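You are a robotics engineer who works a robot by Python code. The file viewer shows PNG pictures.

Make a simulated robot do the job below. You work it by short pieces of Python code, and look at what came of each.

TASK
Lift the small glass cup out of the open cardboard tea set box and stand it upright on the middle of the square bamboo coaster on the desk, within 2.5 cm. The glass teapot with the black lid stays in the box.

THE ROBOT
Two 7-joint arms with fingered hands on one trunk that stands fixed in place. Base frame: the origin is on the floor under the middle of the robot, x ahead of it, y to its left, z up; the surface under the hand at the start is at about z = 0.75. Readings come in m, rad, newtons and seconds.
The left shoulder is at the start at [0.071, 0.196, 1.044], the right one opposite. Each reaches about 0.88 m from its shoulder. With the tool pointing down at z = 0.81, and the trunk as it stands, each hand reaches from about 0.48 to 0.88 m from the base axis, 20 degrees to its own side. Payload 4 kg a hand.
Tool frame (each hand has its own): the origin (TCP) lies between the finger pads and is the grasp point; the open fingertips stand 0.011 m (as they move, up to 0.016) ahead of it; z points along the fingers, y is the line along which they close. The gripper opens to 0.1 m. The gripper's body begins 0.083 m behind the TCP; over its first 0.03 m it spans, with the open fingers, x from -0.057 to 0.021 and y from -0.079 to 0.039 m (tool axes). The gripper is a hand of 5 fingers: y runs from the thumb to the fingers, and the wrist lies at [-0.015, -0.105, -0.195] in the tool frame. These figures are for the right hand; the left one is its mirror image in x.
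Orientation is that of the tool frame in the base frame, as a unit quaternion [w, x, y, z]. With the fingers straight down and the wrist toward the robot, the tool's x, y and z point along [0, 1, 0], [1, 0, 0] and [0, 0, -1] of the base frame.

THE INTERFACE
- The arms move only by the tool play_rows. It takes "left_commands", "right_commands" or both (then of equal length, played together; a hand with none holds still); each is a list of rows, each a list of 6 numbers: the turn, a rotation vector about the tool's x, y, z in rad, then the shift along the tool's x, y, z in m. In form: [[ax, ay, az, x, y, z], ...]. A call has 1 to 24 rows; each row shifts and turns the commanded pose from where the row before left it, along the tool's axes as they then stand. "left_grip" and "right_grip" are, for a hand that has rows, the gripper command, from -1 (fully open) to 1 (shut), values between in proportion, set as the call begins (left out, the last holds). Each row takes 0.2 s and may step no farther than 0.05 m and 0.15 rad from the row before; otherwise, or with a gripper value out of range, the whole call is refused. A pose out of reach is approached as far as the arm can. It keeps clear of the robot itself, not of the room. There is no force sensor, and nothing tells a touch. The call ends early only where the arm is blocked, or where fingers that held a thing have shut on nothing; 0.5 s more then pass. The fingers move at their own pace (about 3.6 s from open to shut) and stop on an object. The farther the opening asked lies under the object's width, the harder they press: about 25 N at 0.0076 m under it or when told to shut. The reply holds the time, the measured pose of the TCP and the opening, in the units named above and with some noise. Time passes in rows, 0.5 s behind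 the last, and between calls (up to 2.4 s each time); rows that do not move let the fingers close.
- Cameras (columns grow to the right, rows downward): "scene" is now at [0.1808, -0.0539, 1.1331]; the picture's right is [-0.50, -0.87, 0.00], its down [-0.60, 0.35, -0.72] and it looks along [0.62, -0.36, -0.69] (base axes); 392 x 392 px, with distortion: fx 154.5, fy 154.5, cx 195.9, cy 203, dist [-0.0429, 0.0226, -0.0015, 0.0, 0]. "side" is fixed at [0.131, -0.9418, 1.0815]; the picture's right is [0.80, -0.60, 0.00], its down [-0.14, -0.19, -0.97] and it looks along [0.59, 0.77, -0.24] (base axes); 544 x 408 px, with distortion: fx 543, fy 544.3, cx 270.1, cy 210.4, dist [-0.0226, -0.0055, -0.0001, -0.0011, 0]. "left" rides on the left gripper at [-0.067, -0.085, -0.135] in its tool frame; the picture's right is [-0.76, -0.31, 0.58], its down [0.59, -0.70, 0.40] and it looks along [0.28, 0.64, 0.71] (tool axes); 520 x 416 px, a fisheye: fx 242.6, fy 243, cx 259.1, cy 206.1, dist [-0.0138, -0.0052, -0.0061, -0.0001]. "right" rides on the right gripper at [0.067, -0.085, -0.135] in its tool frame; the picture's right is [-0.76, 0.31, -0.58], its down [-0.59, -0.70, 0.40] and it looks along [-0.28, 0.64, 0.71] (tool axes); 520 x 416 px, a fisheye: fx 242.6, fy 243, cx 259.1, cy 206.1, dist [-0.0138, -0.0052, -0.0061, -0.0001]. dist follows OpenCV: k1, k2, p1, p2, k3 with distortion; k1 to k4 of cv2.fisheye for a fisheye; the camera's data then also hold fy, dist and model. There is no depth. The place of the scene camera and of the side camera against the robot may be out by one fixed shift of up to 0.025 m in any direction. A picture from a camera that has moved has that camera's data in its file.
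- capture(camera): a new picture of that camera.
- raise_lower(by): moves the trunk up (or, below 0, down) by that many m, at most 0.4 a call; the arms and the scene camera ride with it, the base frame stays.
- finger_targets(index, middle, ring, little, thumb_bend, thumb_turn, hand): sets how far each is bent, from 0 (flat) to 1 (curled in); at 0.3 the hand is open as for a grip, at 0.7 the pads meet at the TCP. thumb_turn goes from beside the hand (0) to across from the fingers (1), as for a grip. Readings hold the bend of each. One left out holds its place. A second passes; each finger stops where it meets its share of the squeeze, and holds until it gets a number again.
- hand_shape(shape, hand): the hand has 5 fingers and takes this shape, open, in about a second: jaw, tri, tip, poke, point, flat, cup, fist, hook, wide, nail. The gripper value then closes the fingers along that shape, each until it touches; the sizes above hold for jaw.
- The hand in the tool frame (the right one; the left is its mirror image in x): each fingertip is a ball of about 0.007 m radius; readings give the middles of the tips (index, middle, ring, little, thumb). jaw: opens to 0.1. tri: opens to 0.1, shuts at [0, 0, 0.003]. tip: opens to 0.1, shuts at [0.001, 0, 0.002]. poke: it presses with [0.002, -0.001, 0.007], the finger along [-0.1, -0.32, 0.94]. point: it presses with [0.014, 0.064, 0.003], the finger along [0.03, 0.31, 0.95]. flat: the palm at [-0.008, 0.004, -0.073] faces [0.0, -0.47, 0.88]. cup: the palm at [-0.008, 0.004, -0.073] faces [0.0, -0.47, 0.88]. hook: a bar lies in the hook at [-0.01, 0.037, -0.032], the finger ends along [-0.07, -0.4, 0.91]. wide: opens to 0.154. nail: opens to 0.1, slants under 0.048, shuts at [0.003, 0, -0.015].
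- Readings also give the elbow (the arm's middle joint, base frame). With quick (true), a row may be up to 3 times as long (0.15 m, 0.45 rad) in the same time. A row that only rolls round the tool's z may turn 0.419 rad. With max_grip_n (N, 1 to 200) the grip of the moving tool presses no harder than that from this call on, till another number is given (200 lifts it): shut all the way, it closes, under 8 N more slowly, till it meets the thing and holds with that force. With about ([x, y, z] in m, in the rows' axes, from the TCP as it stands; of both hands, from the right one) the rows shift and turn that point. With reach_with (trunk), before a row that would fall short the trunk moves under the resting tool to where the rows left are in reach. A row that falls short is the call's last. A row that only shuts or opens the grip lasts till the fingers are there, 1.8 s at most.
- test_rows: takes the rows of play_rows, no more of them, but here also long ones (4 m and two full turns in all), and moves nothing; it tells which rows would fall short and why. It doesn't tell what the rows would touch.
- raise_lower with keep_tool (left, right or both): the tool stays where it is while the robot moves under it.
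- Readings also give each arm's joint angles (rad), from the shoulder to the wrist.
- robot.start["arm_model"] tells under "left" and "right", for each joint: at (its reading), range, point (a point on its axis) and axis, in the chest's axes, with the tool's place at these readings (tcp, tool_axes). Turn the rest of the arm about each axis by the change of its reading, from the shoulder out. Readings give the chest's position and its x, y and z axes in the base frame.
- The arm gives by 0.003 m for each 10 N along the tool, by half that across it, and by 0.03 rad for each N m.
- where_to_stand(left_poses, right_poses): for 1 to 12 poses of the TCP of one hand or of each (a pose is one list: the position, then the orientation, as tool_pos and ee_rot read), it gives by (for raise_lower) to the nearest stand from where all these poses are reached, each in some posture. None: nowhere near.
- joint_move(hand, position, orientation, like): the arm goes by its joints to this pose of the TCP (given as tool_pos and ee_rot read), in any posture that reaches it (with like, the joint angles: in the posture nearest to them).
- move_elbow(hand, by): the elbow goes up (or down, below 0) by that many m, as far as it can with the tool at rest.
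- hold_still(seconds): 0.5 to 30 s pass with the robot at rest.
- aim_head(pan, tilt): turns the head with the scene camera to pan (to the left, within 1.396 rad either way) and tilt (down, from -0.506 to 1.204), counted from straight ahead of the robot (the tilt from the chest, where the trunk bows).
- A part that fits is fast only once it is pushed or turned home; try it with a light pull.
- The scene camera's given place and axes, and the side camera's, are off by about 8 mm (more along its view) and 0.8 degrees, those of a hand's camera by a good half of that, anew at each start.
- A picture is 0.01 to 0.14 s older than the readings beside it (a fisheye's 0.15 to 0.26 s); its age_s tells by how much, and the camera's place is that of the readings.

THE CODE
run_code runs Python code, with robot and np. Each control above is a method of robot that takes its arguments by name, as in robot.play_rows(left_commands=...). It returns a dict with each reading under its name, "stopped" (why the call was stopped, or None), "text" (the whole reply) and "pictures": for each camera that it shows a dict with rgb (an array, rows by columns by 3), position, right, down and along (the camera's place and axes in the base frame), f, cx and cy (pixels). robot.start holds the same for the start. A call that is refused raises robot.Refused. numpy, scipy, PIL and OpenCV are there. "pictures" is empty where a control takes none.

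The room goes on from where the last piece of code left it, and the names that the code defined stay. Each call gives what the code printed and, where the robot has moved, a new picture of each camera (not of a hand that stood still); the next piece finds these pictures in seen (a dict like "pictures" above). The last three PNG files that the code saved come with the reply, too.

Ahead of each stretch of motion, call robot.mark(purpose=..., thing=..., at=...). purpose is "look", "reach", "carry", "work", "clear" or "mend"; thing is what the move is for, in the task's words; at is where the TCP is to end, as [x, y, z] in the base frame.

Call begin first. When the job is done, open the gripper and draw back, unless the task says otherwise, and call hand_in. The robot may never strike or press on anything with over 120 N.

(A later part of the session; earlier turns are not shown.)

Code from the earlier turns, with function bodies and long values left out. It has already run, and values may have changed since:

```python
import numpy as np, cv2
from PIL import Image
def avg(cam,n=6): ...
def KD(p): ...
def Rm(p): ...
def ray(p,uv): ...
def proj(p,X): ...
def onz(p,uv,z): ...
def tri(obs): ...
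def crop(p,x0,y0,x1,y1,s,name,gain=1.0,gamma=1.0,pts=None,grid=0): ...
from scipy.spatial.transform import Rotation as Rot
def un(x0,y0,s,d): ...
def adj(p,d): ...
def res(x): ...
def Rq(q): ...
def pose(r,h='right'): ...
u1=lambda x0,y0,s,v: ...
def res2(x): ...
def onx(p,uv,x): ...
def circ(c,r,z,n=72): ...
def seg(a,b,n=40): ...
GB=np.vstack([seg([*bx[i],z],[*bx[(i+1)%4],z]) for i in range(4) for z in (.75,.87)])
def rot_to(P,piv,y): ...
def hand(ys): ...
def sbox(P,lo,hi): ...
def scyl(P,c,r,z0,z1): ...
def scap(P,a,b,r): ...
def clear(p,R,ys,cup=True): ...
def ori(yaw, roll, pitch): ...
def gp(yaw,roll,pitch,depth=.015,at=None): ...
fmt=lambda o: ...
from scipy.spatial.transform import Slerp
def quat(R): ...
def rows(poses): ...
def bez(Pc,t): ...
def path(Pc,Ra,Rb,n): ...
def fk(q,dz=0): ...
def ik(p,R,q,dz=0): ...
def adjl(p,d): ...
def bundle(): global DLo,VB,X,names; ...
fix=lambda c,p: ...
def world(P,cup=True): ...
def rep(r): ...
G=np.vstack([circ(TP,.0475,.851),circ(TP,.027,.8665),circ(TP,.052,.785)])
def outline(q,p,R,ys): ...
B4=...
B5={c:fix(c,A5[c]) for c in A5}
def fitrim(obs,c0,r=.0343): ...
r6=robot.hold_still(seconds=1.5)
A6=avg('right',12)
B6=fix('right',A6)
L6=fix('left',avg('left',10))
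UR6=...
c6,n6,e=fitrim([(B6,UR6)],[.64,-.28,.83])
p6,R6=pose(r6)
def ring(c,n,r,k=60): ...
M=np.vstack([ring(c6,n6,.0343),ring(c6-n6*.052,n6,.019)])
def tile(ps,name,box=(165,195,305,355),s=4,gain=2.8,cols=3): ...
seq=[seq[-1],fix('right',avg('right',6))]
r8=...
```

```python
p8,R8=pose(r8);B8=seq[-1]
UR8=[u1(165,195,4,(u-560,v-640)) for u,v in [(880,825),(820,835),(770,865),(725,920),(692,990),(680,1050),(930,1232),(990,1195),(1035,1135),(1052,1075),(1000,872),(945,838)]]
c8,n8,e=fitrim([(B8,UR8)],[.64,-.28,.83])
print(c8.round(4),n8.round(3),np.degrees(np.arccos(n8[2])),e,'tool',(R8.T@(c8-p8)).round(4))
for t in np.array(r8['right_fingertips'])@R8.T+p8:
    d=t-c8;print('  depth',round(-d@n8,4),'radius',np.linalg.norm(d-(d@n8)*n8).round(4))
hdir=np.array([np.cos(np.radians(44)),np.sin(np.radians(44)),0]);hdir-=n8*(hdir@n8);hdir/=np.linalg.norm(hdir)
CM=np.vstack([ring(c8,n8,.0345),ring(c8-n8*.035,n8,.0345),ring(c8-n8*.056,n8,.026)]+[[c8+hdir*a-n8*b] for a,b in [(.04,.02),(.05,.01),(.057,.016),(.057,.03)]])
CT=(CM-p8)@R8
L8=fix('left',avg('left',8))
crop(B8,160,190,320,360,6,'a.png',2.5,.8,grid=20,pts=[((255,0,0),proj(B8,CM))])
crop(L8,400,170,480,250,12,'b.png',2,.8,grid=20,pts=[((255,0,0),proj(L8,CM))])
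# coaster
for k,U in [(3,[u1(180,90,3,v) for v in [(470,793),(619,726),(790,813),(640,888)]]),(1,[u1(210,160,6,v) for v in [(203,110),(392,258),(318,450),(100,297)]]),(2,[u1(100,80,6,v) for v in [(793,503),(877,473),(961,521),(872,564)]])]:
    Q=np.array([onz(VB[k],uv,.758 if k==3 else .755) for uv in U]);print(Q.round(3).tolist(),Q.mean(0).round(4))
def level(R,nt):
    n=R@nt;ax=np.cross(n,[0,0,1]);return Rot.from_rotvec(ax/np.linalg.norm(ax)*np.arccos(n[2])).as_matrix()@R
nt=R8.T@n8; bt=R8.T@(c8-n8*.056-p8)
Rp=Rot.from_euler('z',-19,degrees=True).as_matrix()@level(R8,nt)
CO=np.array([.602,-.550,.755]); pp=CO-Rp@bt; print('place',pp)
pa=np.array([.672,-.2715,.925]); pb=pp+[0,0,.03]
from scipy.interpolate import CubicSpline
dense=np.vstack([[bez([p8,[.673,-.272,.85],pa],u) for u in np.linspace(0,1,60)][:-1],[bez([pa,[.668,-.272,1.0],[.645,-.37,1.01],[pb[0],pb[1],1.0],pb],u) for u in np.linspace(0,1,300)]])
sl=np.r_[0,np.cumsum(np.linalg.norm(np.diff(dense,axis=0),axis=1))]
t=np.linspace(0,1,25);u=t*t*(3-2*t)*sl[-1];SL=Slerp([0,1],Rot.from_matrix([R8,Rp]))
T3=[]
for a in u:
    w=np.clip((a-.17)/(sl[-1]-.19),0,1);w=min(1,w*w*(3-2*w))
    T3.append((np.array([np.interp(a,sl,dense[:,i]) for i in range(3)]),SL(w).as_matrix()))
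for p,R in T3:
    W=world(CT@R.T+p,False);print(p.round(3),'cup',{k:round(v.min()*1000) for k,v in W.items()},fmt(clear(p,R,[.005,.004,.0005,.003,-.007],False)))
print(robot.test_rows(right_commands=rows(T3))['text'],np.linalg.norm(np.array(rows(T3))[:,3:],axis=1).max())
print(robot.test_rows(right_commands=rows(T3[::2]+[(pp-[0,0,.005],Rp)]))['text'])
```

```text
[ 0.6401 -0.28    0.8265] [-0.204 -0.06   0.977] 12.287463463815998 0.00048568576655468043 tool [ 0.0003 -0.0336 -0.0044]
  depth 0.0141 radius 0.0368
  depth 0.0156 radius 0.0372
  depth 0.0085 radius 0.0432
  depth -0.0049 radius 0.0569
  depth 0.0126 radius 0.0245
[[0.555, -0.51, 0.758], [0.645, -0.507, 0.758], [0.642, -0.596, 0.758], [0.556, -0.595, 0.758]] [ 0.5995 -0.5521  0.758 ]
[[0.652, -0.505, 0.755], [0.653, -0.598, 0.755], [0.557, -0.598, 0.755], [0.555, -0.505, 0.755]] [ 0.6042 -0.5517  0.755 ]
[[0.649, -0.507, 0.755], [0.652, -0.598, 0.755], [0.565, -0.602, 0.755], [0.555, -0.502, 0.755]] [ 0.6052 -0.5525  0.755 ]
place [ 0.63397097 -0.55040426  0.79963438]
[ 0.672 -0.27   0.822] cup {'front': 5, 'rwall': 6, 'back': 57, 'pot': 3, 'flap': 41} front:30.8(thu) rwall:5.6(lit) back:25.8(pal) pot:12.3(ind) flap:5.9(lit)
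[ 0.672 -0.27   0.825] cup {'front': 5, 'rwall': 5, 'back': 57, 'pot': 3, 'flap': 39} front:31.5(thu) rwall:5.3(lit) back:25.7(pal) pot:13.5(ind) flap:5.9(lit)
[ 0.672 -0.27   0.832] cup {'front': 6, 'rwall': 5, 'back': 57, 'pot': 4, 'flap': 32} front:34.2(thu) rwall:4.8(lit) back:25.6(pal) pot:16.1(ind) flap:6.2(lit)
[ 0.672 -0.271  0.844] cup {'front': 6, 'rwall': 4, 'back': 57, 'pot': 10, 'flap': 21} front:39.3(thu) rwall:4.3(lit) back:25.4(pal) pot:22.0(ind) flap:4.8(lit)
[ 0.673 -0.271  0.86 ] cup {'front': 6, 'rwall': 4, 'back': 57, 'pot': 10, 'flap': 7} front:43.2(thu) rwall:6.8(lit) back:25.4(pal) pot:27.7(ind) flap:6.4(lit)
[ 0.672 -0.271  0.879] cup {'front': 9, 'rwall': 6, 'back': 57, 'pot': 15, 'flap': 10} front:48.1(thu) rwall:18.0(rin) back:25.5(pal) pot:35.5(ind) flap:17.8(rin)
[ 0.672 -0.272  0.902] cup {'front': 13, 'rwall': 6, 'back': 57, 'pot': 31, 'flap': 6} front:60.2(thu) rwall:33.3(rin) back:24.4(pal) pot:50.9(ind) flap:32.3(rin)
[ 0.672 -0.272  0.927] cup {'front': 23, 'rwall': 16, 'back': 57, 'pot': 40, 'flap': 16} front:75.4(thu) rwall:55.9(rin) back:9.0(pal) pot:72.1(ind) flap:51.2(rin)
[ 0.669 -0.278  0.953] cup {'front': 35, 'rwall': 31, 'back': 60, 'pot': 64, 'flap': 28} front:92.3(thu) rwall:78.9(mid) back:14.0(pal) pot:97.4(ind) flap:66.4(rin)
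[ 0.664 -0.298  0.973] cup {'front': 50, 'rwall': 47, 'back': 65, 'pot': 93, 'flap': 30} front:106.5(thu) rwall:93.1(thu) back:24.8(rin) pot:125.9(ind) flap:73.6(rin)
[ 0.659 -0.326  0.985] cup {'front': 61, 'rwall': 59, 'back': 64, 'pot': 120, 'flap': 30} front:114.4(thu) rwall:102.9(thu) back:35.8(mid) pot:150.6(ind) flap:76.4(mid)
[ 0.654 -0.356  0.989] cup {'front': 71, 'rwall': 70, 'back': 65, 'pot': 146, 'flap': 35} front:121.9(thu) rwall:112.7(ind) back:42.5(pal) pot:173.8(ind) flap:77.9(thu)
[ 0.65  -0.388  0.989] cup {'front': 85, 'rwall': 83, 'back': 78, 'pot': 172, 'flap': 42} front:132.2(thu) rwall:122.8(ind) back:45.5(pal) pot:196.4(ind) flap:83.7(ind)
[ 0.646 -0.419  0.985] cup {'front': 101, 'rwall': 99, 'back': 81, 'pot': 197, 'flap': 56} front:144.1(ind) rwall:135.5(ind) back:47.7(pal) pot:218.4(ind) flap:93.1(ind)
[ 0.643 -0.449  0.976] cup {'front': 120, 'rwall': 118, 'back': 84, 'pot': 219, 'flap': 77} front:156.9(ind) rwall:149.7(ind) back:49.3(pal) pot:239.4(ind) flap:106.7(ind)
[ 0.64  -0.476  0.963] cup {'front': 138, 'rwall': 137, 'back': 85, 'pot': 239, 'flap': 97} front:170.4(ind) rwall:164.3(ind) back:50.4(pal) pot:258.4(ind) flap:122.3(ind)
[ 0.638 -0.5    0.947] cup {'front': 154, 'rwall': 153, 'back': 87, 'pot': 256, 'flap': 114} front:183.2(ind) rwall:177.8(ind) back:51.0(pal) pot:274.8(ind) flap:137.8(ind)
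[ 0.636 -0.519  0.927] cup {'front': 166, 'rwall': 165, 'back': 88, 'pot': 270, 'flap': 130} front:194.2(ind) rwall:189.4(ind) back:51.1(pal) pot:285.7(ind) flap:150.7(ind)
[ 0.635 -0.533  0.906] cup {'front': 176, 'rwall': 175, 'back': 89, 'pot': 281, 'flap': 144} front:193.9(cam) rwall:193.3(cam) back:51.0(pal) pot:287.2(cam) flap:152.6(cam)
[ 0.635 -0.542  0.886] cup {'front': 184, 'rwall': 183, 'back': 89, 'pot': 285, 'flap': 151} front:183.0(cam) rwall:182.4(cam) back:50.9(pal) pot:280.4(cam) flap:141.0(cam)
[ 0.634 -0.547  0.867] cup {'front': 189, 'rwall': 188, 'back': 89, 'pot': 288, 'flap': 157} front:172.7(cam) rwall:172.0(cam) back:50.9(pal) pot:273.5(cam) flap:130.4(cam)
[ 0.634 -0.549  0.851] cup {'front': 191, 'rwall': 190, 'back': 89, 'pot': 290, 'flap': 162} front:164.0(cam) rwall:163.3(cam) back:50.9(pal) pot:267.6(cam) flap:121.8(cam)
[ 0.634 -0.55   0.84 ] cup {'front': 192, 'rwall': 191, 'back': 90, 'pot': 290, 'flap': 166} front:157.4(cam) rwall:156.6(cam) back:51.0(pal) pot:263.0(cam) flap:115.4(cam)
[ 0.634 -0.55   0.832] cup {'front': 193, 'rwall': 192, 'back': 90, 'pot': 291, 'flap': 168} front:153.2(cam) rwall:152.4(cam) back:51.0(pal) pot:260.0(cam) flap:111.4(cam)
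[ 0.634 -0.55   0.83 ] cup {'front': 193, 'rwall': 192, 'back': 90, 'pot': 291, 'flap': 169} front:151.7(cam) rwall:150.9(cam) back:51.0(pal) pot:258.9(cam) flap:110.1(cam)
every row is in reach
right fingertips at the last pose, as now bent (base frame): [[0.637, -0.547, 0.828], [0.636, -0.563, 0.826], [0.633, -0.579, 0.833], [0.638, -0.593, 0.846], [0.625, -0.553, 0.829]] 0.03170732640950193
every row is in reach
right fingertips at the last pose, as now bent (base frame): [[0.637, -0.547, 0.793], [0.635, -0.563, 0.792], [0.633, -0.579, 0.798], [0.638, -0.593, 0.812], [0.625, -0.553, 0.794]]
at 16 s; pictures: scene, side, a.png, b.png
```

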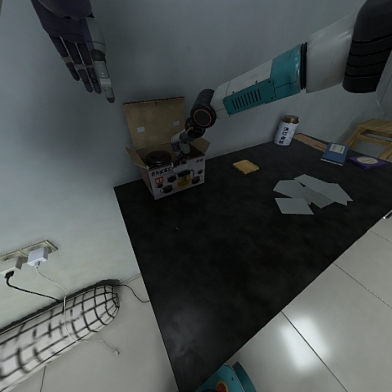

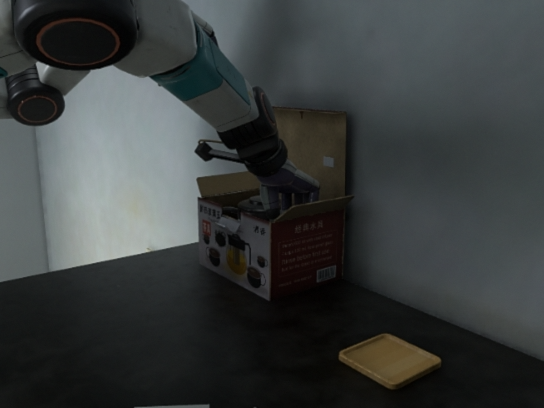

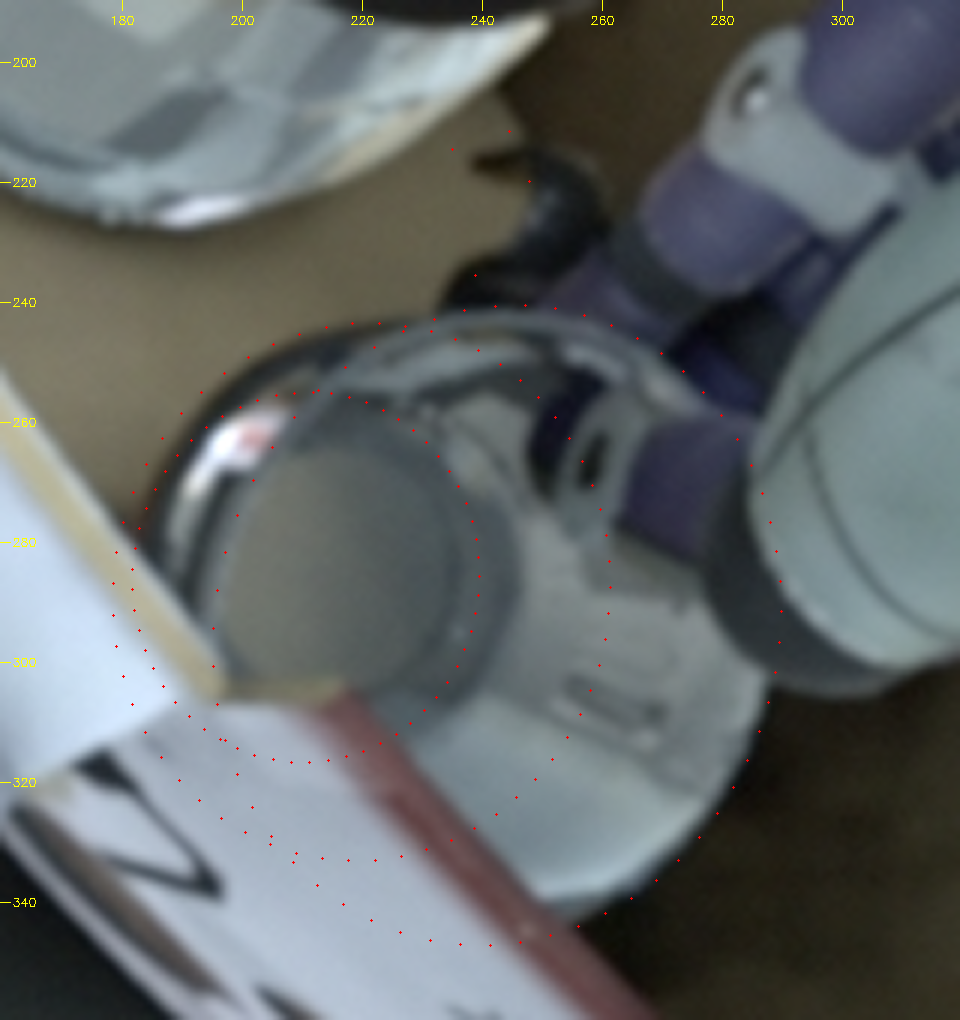

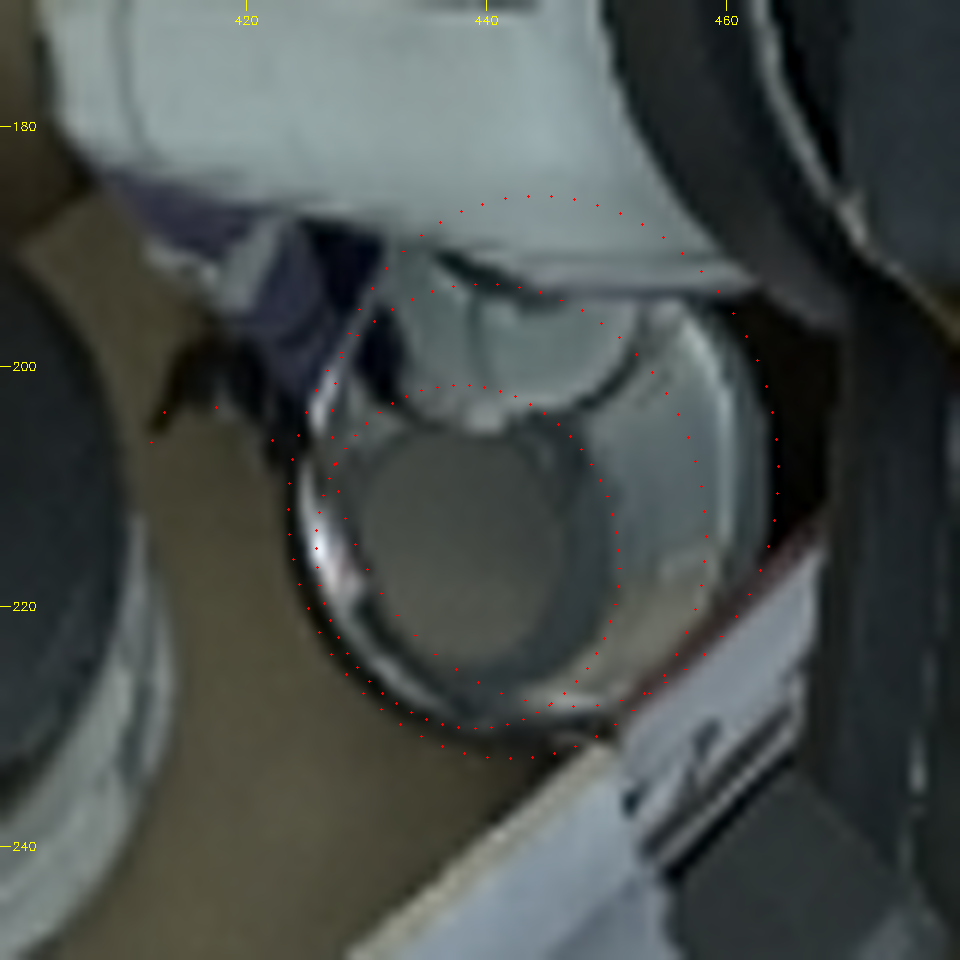

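```python
CO=np.array([.6025,-.5515,.755]); pp=CO-Rp@bt; pb=pp+[0,0,.028]
pa=np.array([.667,-.2695,.925])
dense=np.vstack([[bez([p8,[.6745,-.2705,.87],pa],u) for u in np.linspace(0,1,60)][:-1],[bez([pa,[.658,-.269,.995],[.645,-.37,1.005],[pb[0],pb[1],.99],pb],u) for u in np.linspace(0,1,300)]])
sl=np.r_[0,np.cumsum(np.linalg.norm(np.diff(dense,axis=0),axis=1))]
t=np.linspace(0,1,25);u=t*t*(3-2*t)*sl[-1]
T3=[]
for a in u:
    w=np.clip((a-.17)/(sl[-1]-.19),0,1);w=min(1,w*w*(3-2*w))
    T3.append((np.array([np.interp(a,sl,dense[:,i]) for i in range(3)]),SL(w).as_matrix()))
mc=[round(min(v.min() for v in world(CT@R.T+p,False).values())*1000) for p,R in T3]
mh=[round(min(v[0] for v in clear(p,R,[.005,.004,.0005,.003,-.007],False).values())*1000) for p,R in T3]
print(mc,mh)
assert min(mc)>=2 and min(mh)>=3
robot.mark(purpose="carry",thing="small glass cup",at=[float(v) for v in pp])
r9=robot.play_rows(right_commands=rows(T3));rep(r9);print(pb)
p9,R9=pose(r9);B9={c:fix(c,avg(c,8)) for c in ['right','side','left']}
CM=CT@R9.T+p9
crop(B9['side'],320,230,470,400,6,'a.png',2.2,.7,grid=10,pts=[((255,0,0),proj(B9['side'],CM))])
crop(B9['right'],120,190,320,380,5,'b.png',2,.7,grid=10,pts=[((255,0,0),proj(B9['right'],CM))])
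crop(B9['left'],300,100,520,310,4,'c.png',2,.7,pts=[((255,0,0),proj(B9['left'],G)),((0,255,0),proj(B9['left'],GB))])
```

```text
[3, 3, 3, 5, 5, 7, 7, 18, 28, 29, 26, 30, 36, 52, 74, 86, 87, 88, 88, 89, 89, 89, 89, 89, 89] [6, 6, 5, 5, 7, 19, 26, 14, 19, 30, 40, 47, 48, 50, 50, 51, 51, 51, 51, 50, 50, 50, 50, 50, 50]
stopped None
time_s 20.9
right_tool_pos [0.6328, -0.5544, 0.8282]
right_ee_rot [-0.04, 0.697, 0.707, -0.108]
right_opening 0.0002
right_bend [0.71, 0.71, 0.72, 0.73, 0.71, 1.0]
right_fingertips [[0.0066, 0.0064, 0.0023], [-0.0107, 0.0023, 0.0046], [-0.0272, 0.0005, -0.0005], [-0.0429, 0.0027, -0.0133], [0.0001, -0.0069, 0.0028]]
right_joint angles [-0.984, 2.15, 0.75, 0.976, 2.023, -0.883, -0.208]
[ 0.63447097 -0.55190426  0.82763438]
at 21 s; pictures: scene, right, side, a.png, b.png, c.png
```

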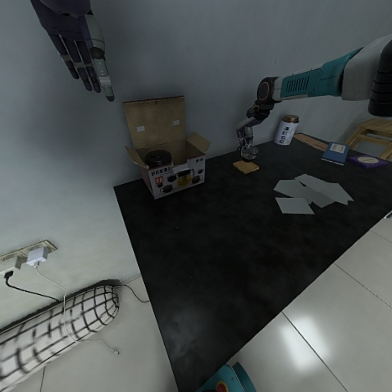

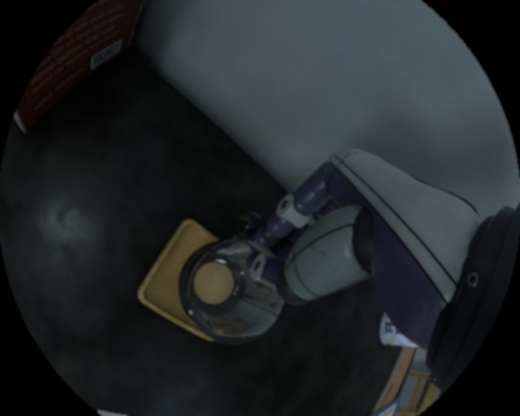

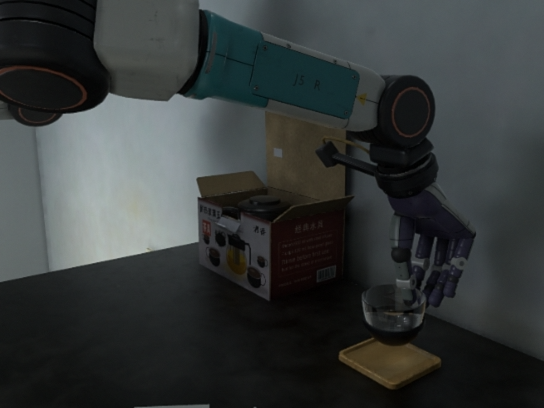

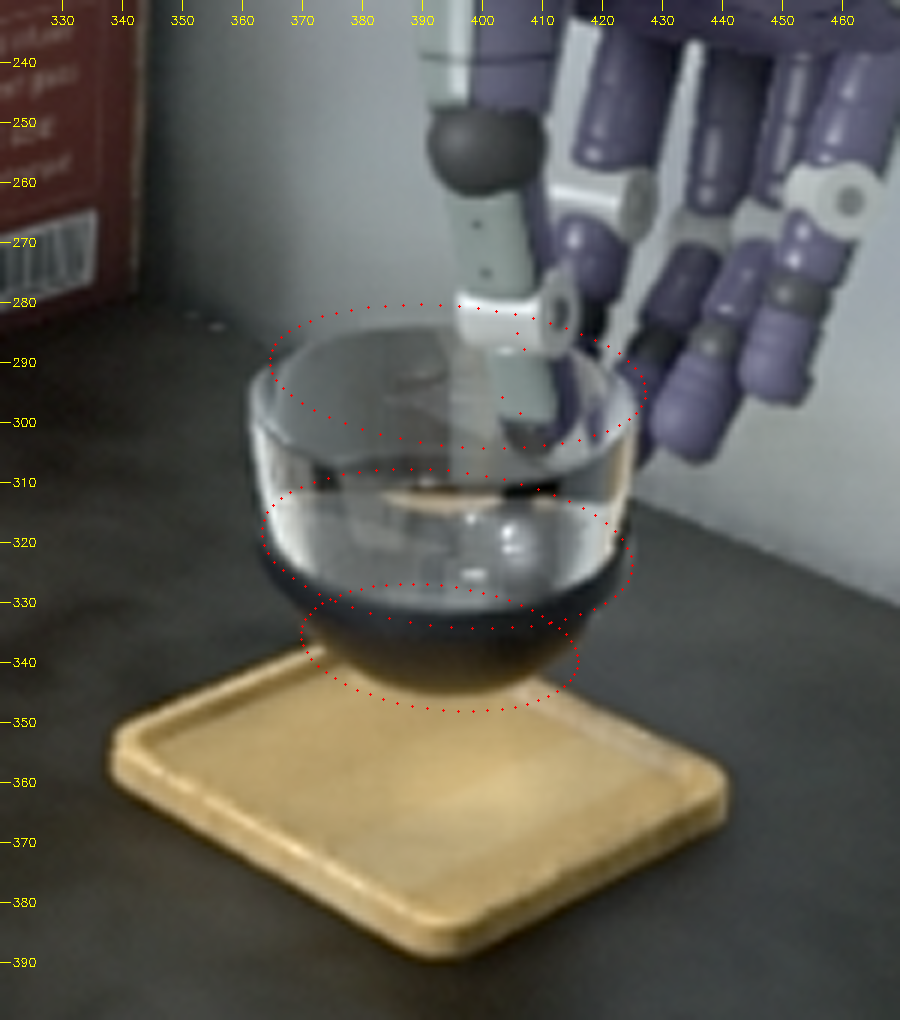

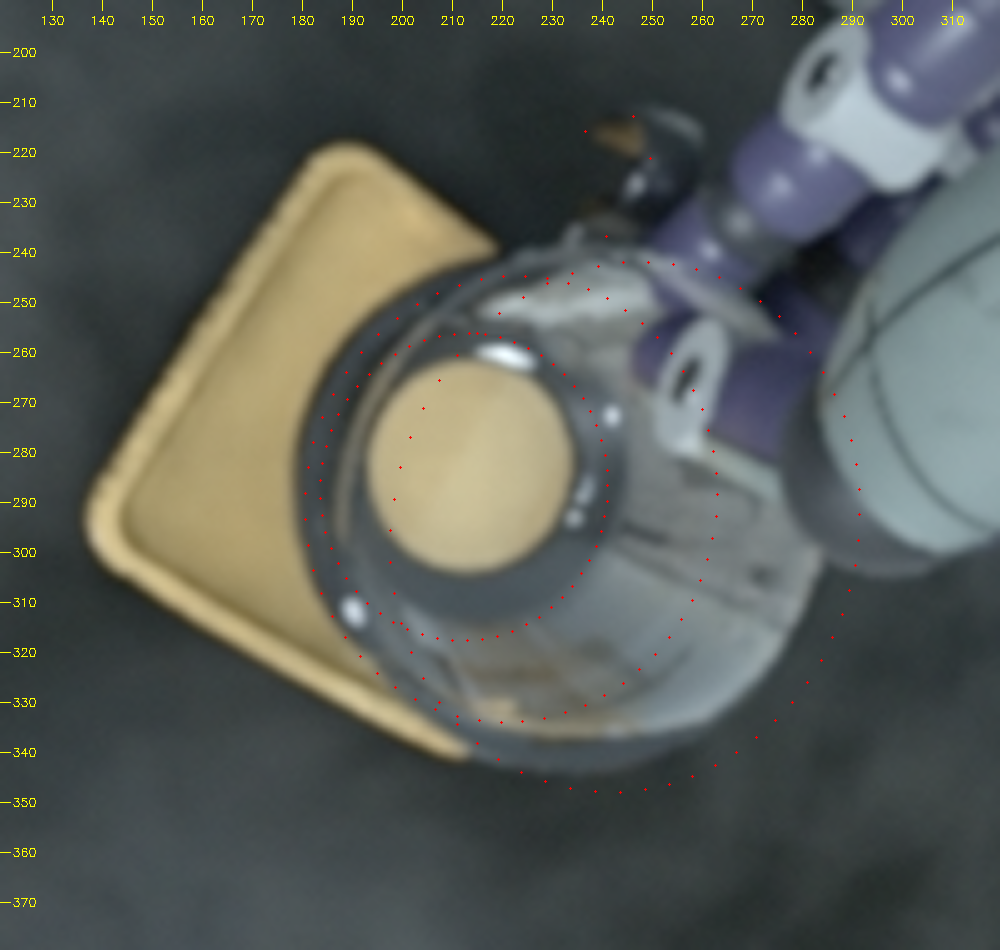

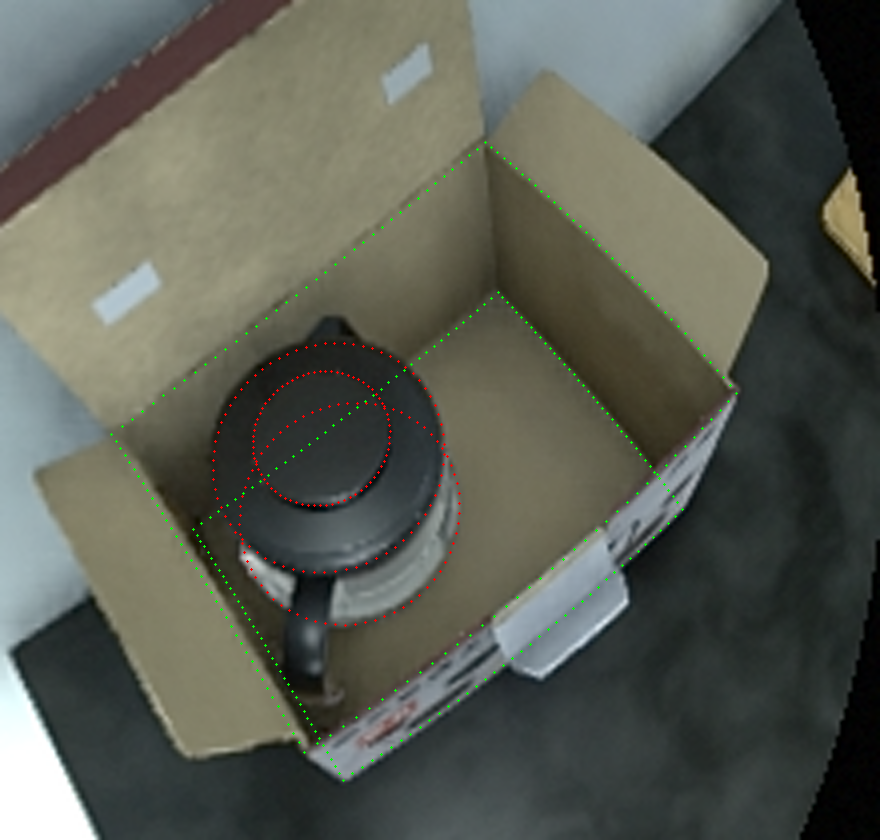

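```python
US=[u1(320,230,6,v) for v in [(248,398),(270,438),(330,470),(440,487),(540,478),(610,445),(638,400),(610,360),(420,323),(330,338),(275,365)]]
UR9=[u1(120,190,5,v) for v in [(600,243),(690,272),(770,325),(822,570),(780,660),(700,722),(590,740),(480,722),(335,500),(380,345)]]
c9,n9,e=fitrim([(B9['side'],US),(B9['right'],UR9)],[.6,-.55,.84]);print(c9,n9,e)
for h in [.05,.053,.056]:
    for rb in [.018,.021]:
        print(h,rb,proj(B9['side'],ring(c9-n9*h,n9,rb))[:,1].max(),u1(320,230,6,(445,696))[1],(c9-n9*h).round(4),proj(B9['right'],c9-n9*h).round(1),u1(120,190,5,(470,466)))
# coaster: near corner bottom, top, and floor edge at the far side
q=B9['side'];b=onz(q,u1(320,230,6,(438,960)),.75);print('near corner',b)
for z in [.756,.758,.76]: print(z,proj(q,[b[0],b[1],z]),u1(320,230,6,(438,928)))
for z in [.756,.758]:
    e_=onz(q,u1(320,230,6,(230,692)),z)
    print(z,e_,[(dz,((proj(q,e_-[0,0,dz])[0]-[320,230]+.5)*6).round(0)) for dz in (.002,.003,.004)])
print([onz(B9['right'],u1(120,190,5,v),.757).round(4) for v in [(72,540),(342,122)]])
```

```text
[ 0.60149324 -0.55058035  0.83267714] [-0.12966262  0.03293489  0.99101105] 0.002773477259557129
0.05 0.018 343.3888072910511 345.5833333333333 [ 0.608  -0.5522  0.7831] [[216.1 279.2]] (213.6, 282.8)
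0.05 0.021 344.8229266551605 345.5833333333333 [ 0.608  -0.5522  0.7831] [[216.1 279.2]] (213.6, 282.8)
0.053 0.018 345.7104528666826 345.5833333333333 [ 0.6084 -0.5523  0.7802] [[214.9 278.6]] (213.6, 282.8)
0.053 0.021 347.15294115190875 345.5833333333333 [ 0.6084 -0.5523  0.7802] [[214.9 278.6]] (213.6, 282.8)
0.056 0.018 348.02508371836416 345.5833333333333 [ 0.6088 -0.5524  0.7772] [[213.8 278. ]] (213.6, 282.8)
0.056 0.021 349.47587928720213 345.5833333333333 [ 0.6088 -0.5524  0.7772] [[213.8 278. ]] (213.6, 282.8)
near corner [ 0.55991568 -0.59165076  0.75      ]
0.756 [[392.91947912 384.62508021]] (392.5833333333333, 384.25)
0.758 [[393.03799615 382.95666085]] (392.5833333333333, 384.25)
0.76 [[393.15664982 381.28517619]] (392.5833333333333, 384.25)
0.756 [ 0.59397418 -0.50746073  0.756     ] [(0.002, array([230., 702.])), (0.003, array([230., 706.])), (0.004, array([229., 710.]))]
0.758 [ 0.59115593 -0.51004756  0.758     ] [(0.002, array([230., 702.])), (0.003, array([230., 706.])), (0.004, array([229., 711.]))]
[array([ 0.5565, -0.5073,  0.757 ]), array([ 0.6468, -0.5067,  0.757 ])]
at 21 s; pictures: none, as the robot has not moved
```

```python
for ob in [[(B9['side'],US)],[(B9['right'],UR9)],[(B9['right'],UR9[:7])]]:
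    c_,n_,e=fitrim(ob,[.6,-.55,.835]);print(c_.round(4),n_.round(3),round(e,4))
t9=np.array(r9['right_fingertips'])@R9.T+p9
cs,ns,e=fitrim([(B9['side'],US)],[.6,-.55,.835])
cr,nr,e=fitrim([(B9['right'],UR9)],[.6,-.55,.835])
mk=lambda c,n:np.vstack([ring(c,n,.0343),ring(c-n*.052,n,.019)])
for c,bx_,s_,nm in [('side',(340,260,460,400),8,'a.png'),('right',(160,200,310,360),7,'b.png')]:
    q=B9[c];crop(q,*bx_,s_,nm,2.2,.7,pts=[((255,0,0),proj(q,mk(cs,ns))),((0,255,0),proj(q,mk(cr,nr))),((255,255,0),proj(q,t9))])
```

```text
[ 0.5816 -0.5667  0.8432] [-0.098  0.039  0.994] 0.0006
[ 0.6037 -0.5503  0.8278] [-0.022  0.334  0.942] 0.0006
[ 0.6055 -0.5534  0.8277] [0.067 0.181 0.981] 0.0006
at 21 s; pictures: a.png, b.png
```

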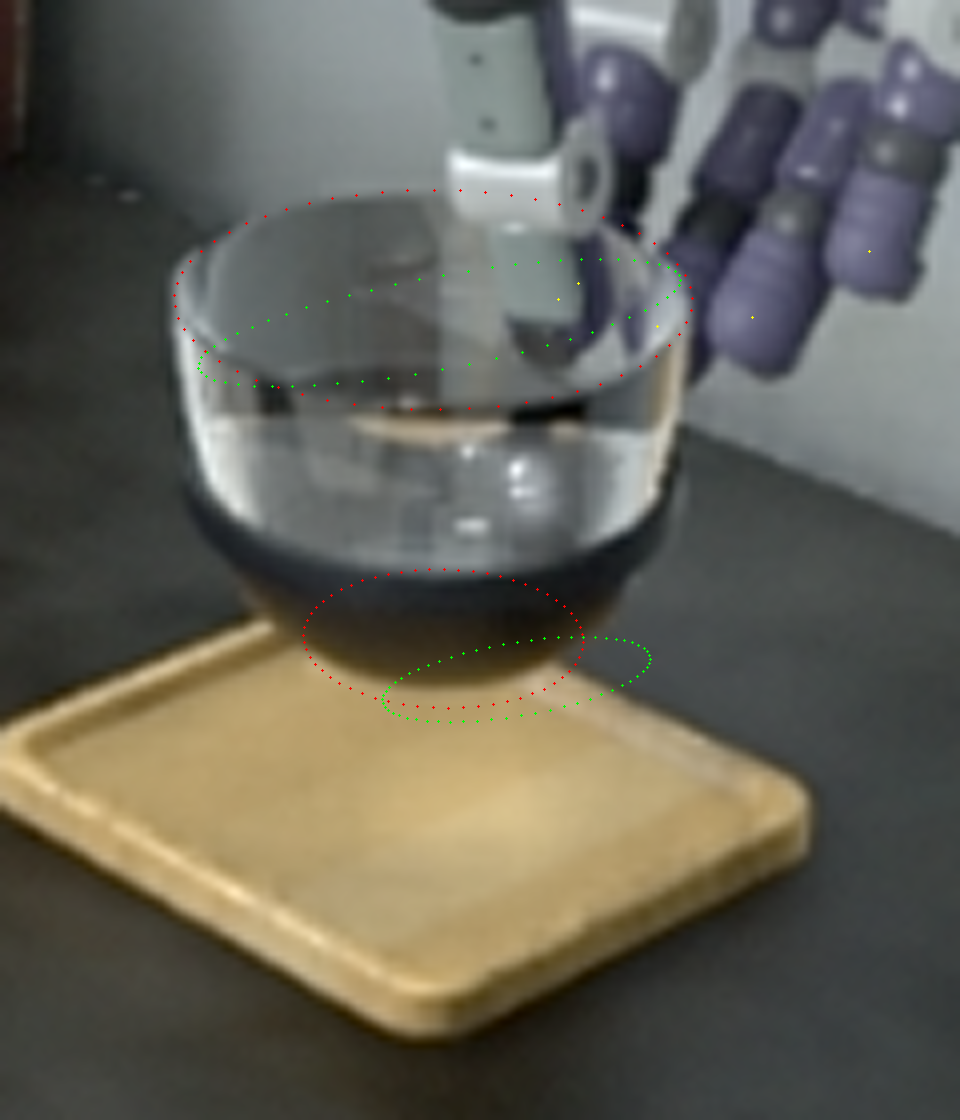

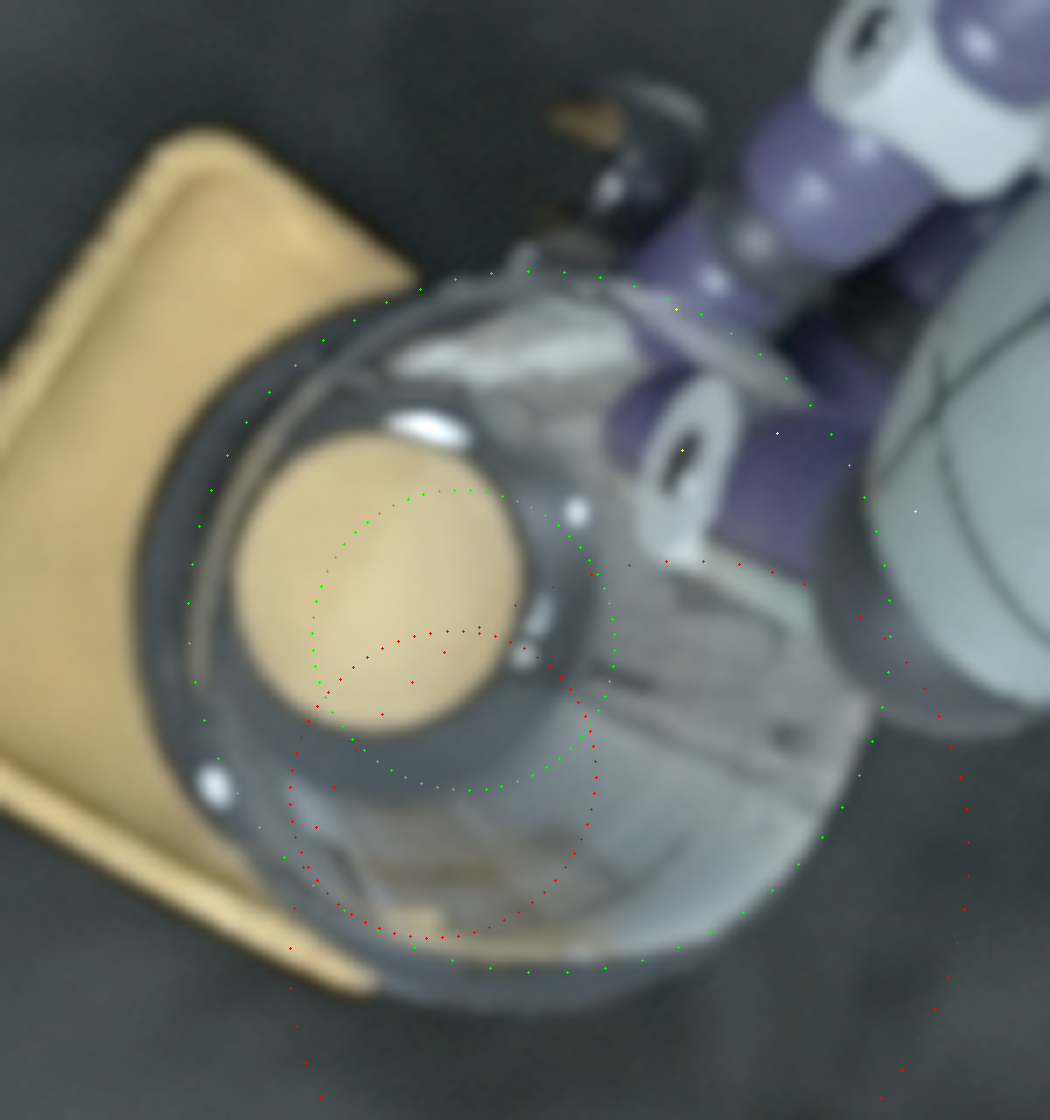

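```python
UR9=[u1(160,200,7,v) for v in [(560,270),(680,310),(790,375),(874,720),(815,850),(700,958),(540,1012),(400,992),(190,610),(250,430)]]
c9,n9,e=fitrim([(B9['side'],US),(B9['right'],UR9)],[.6,-.55,.835],r=.0355);print(c9,n9,e)
b9=c9-n9*.052;print(b9)
assert e<.002 and n9[2]>.985 and abs(b9[2]-.781)<.003
Rq_=level(R9,R9.T@n9); bt=R9.T@(b9-p9)
pp=np.array([.602,-.552,.7535])-Rq_@bt; print(pp)
T4=path([p9,[pp[0],pp[1],pp[2]+.012],pp],R9,Rq_,7)
tx=robot.test_rows(right_commands=rows(T4))['text'];assert tx.startswith('every'),tx
robot.mark(purpose="carry",thing="small glass cup",at=[float(v) for v in pp])
r10=robot.play_rows(right_commands=rows(T4));rep(r10)
p10,R10=pose(r10);B10={c:fix(c,avg(c,8)) for c in ['right','side']}
Mx=np.vstack([circ((.602,-.552),.0355,.8055),circ((.602,-.552),.019,.7535)])
for c,bx_,s_,nm in [('side',(330,270,460,405),7,'a.png'),('right',(140,200,310,360),6,'b.png')]:
    q=B10[c];crop(q,*bx_,s_,nm,2.2,.7,pts=[((255,0,0),proj(q,Mx))])
```

```text
[ 0.60041893 -0.55099622  0.83292477] [-0.1006249   0.03677366  0.9942446 ] 0.0013890031758555035
[ 0.60565142 -0.55290845  0.78122405]
[ 0.63373492 -0.55516765  0.79741891]
stopped None
time_s 22.7
right_tool_pos [0.6345, -0.5528, 0.7964]
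right_ee_rot [-0.085, 0.69, 0.707, -0.133]
right_opening 0.0014
right_bend [0.71, 0.71, 0.72, 0.73, 0.71, 1.0]
right_fingertips [[0.0071, 0.0057, 0.002], [-0.0107, 0.0023, 0.0046], [-0.0272, 0.0005, -0.0005], [-0.0429, 0.0027, -0.0133], [-0.0001, -0.0056, 0.0027]]
right_joint angles [-1.119, 2.255, 0.74, 0.775, 2.201, -0.96, -0.335]
at 23 s; pictures: scene, right, side, a.png, b.png
```

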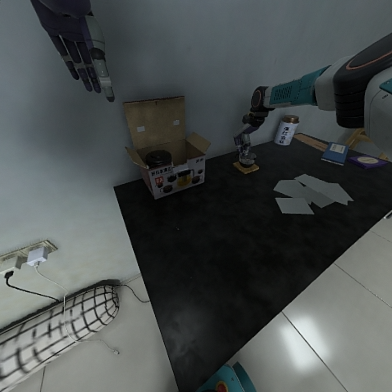

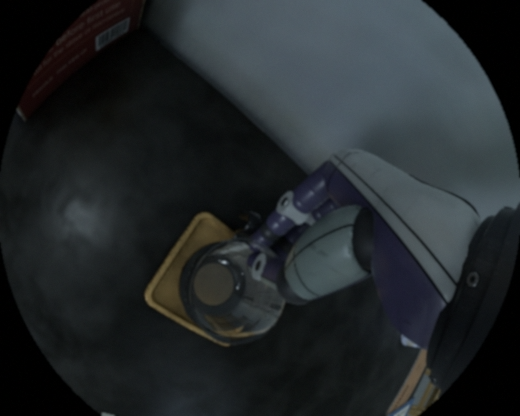

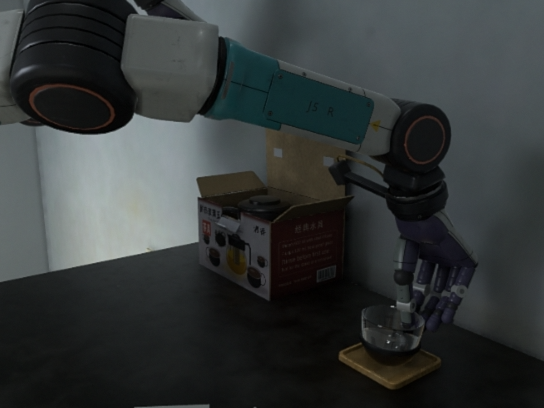

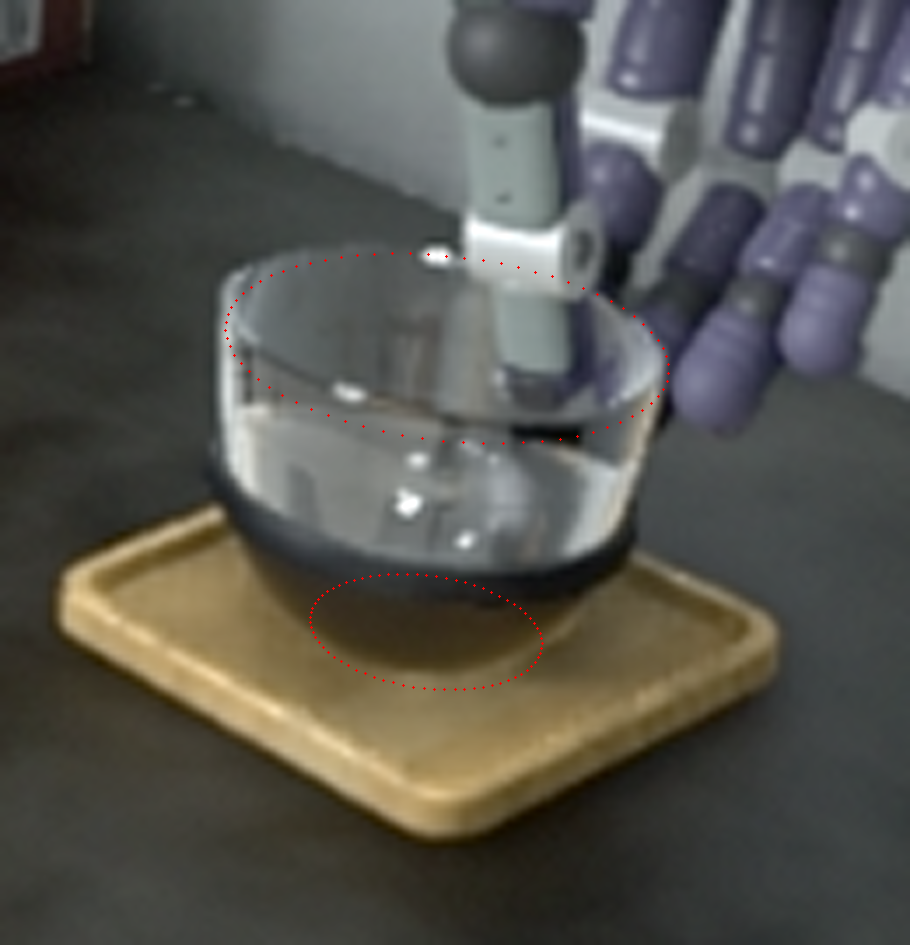

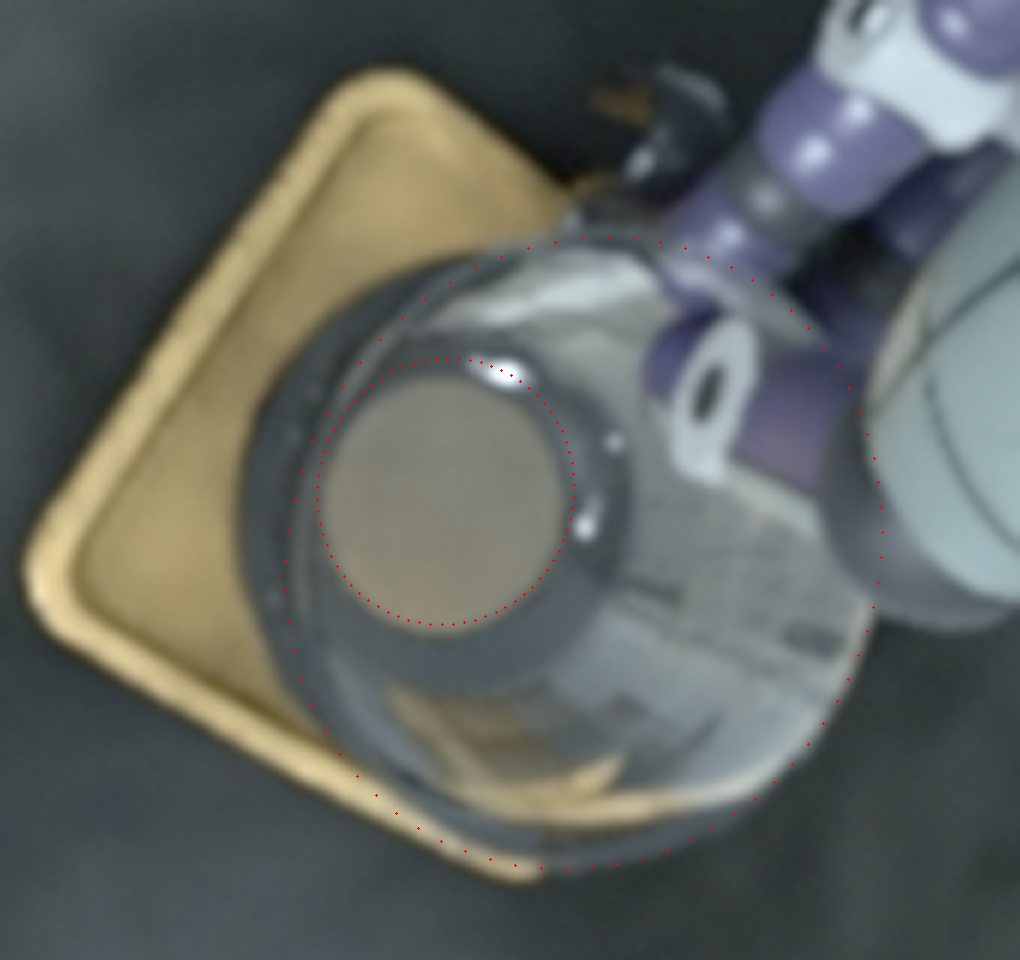

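```python
pe=p10-[0,0,.002]
r11=robot.play_rows(right_commands=rows([(p10,R10),(pe,R10)]));rep(r11)
s11=fix('side',avg('side',6))
robot.mark(purpose="clear",thing="small glass cup",at=[0.57,-0.55,0.94])
r12=robot.play_rows(right_commands=[[0]*6],right_grip=0.35);rep(r12)
B12={c:fix(c,avg(c,6)) for c in ['right','side']}
tile([B10['side'],s11,B12['side']],'a.png',box=(330,270,480,405),s=4,gain=2.2)
crop(B12['right'],140,180,330,360,5,'b.png',2.2,.7,pts=[((255,0,0),proj(B12['right'],Mx))])
```

```text
stopped None
time_s 23.2
right_tool_pos [0.6336, -0.5547, 0.7957]
right_ee_rot [-0.087, 0.69, 0.706, -0.133]
right_opening 0.0014
right_bend [0.71, 0.71, 0.72, 0.73, 0.71, 1.0]
right_fingertips [[0.0071, 0.0057, 0.002], [-0.0107, 0.0023, 0.0046], [-0.0272, 0.0005, -0.0005], [-0.0429, 0.0027, -0.0133], [-0.0001, -0.0056, 0.0027]]
right_joint angles [-1.126, 2.257, 0.744, 0.766, 2.204, -0.96, -0.34]
stopped None
time_s 25.1
right_tool_pos [0.6328, -0.5538, 0.7943]
right_ee_rot [-0.087, 0.69, 0.706, -0.133]
right_opening 0.0359
right_bend [0.55, 0.57, 0.57, 0.57, 0.57, 1.0]
right_fingertips [[0.0059, 0.0258, 0.0041], [-0.0109, 0.0242, 0.0041], [-0.0285, 0.0243, 0.0007], [-0.0433, 0.0264, -0.011], [-0.0004, -0.0252, 0.0033]]
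right_joint angles [-1.126, 2.255, 0.744, 0.77, 2.203, -0.958, -0.337]
at 25 s; pictures: scene, right, side, a.png, b.png
```

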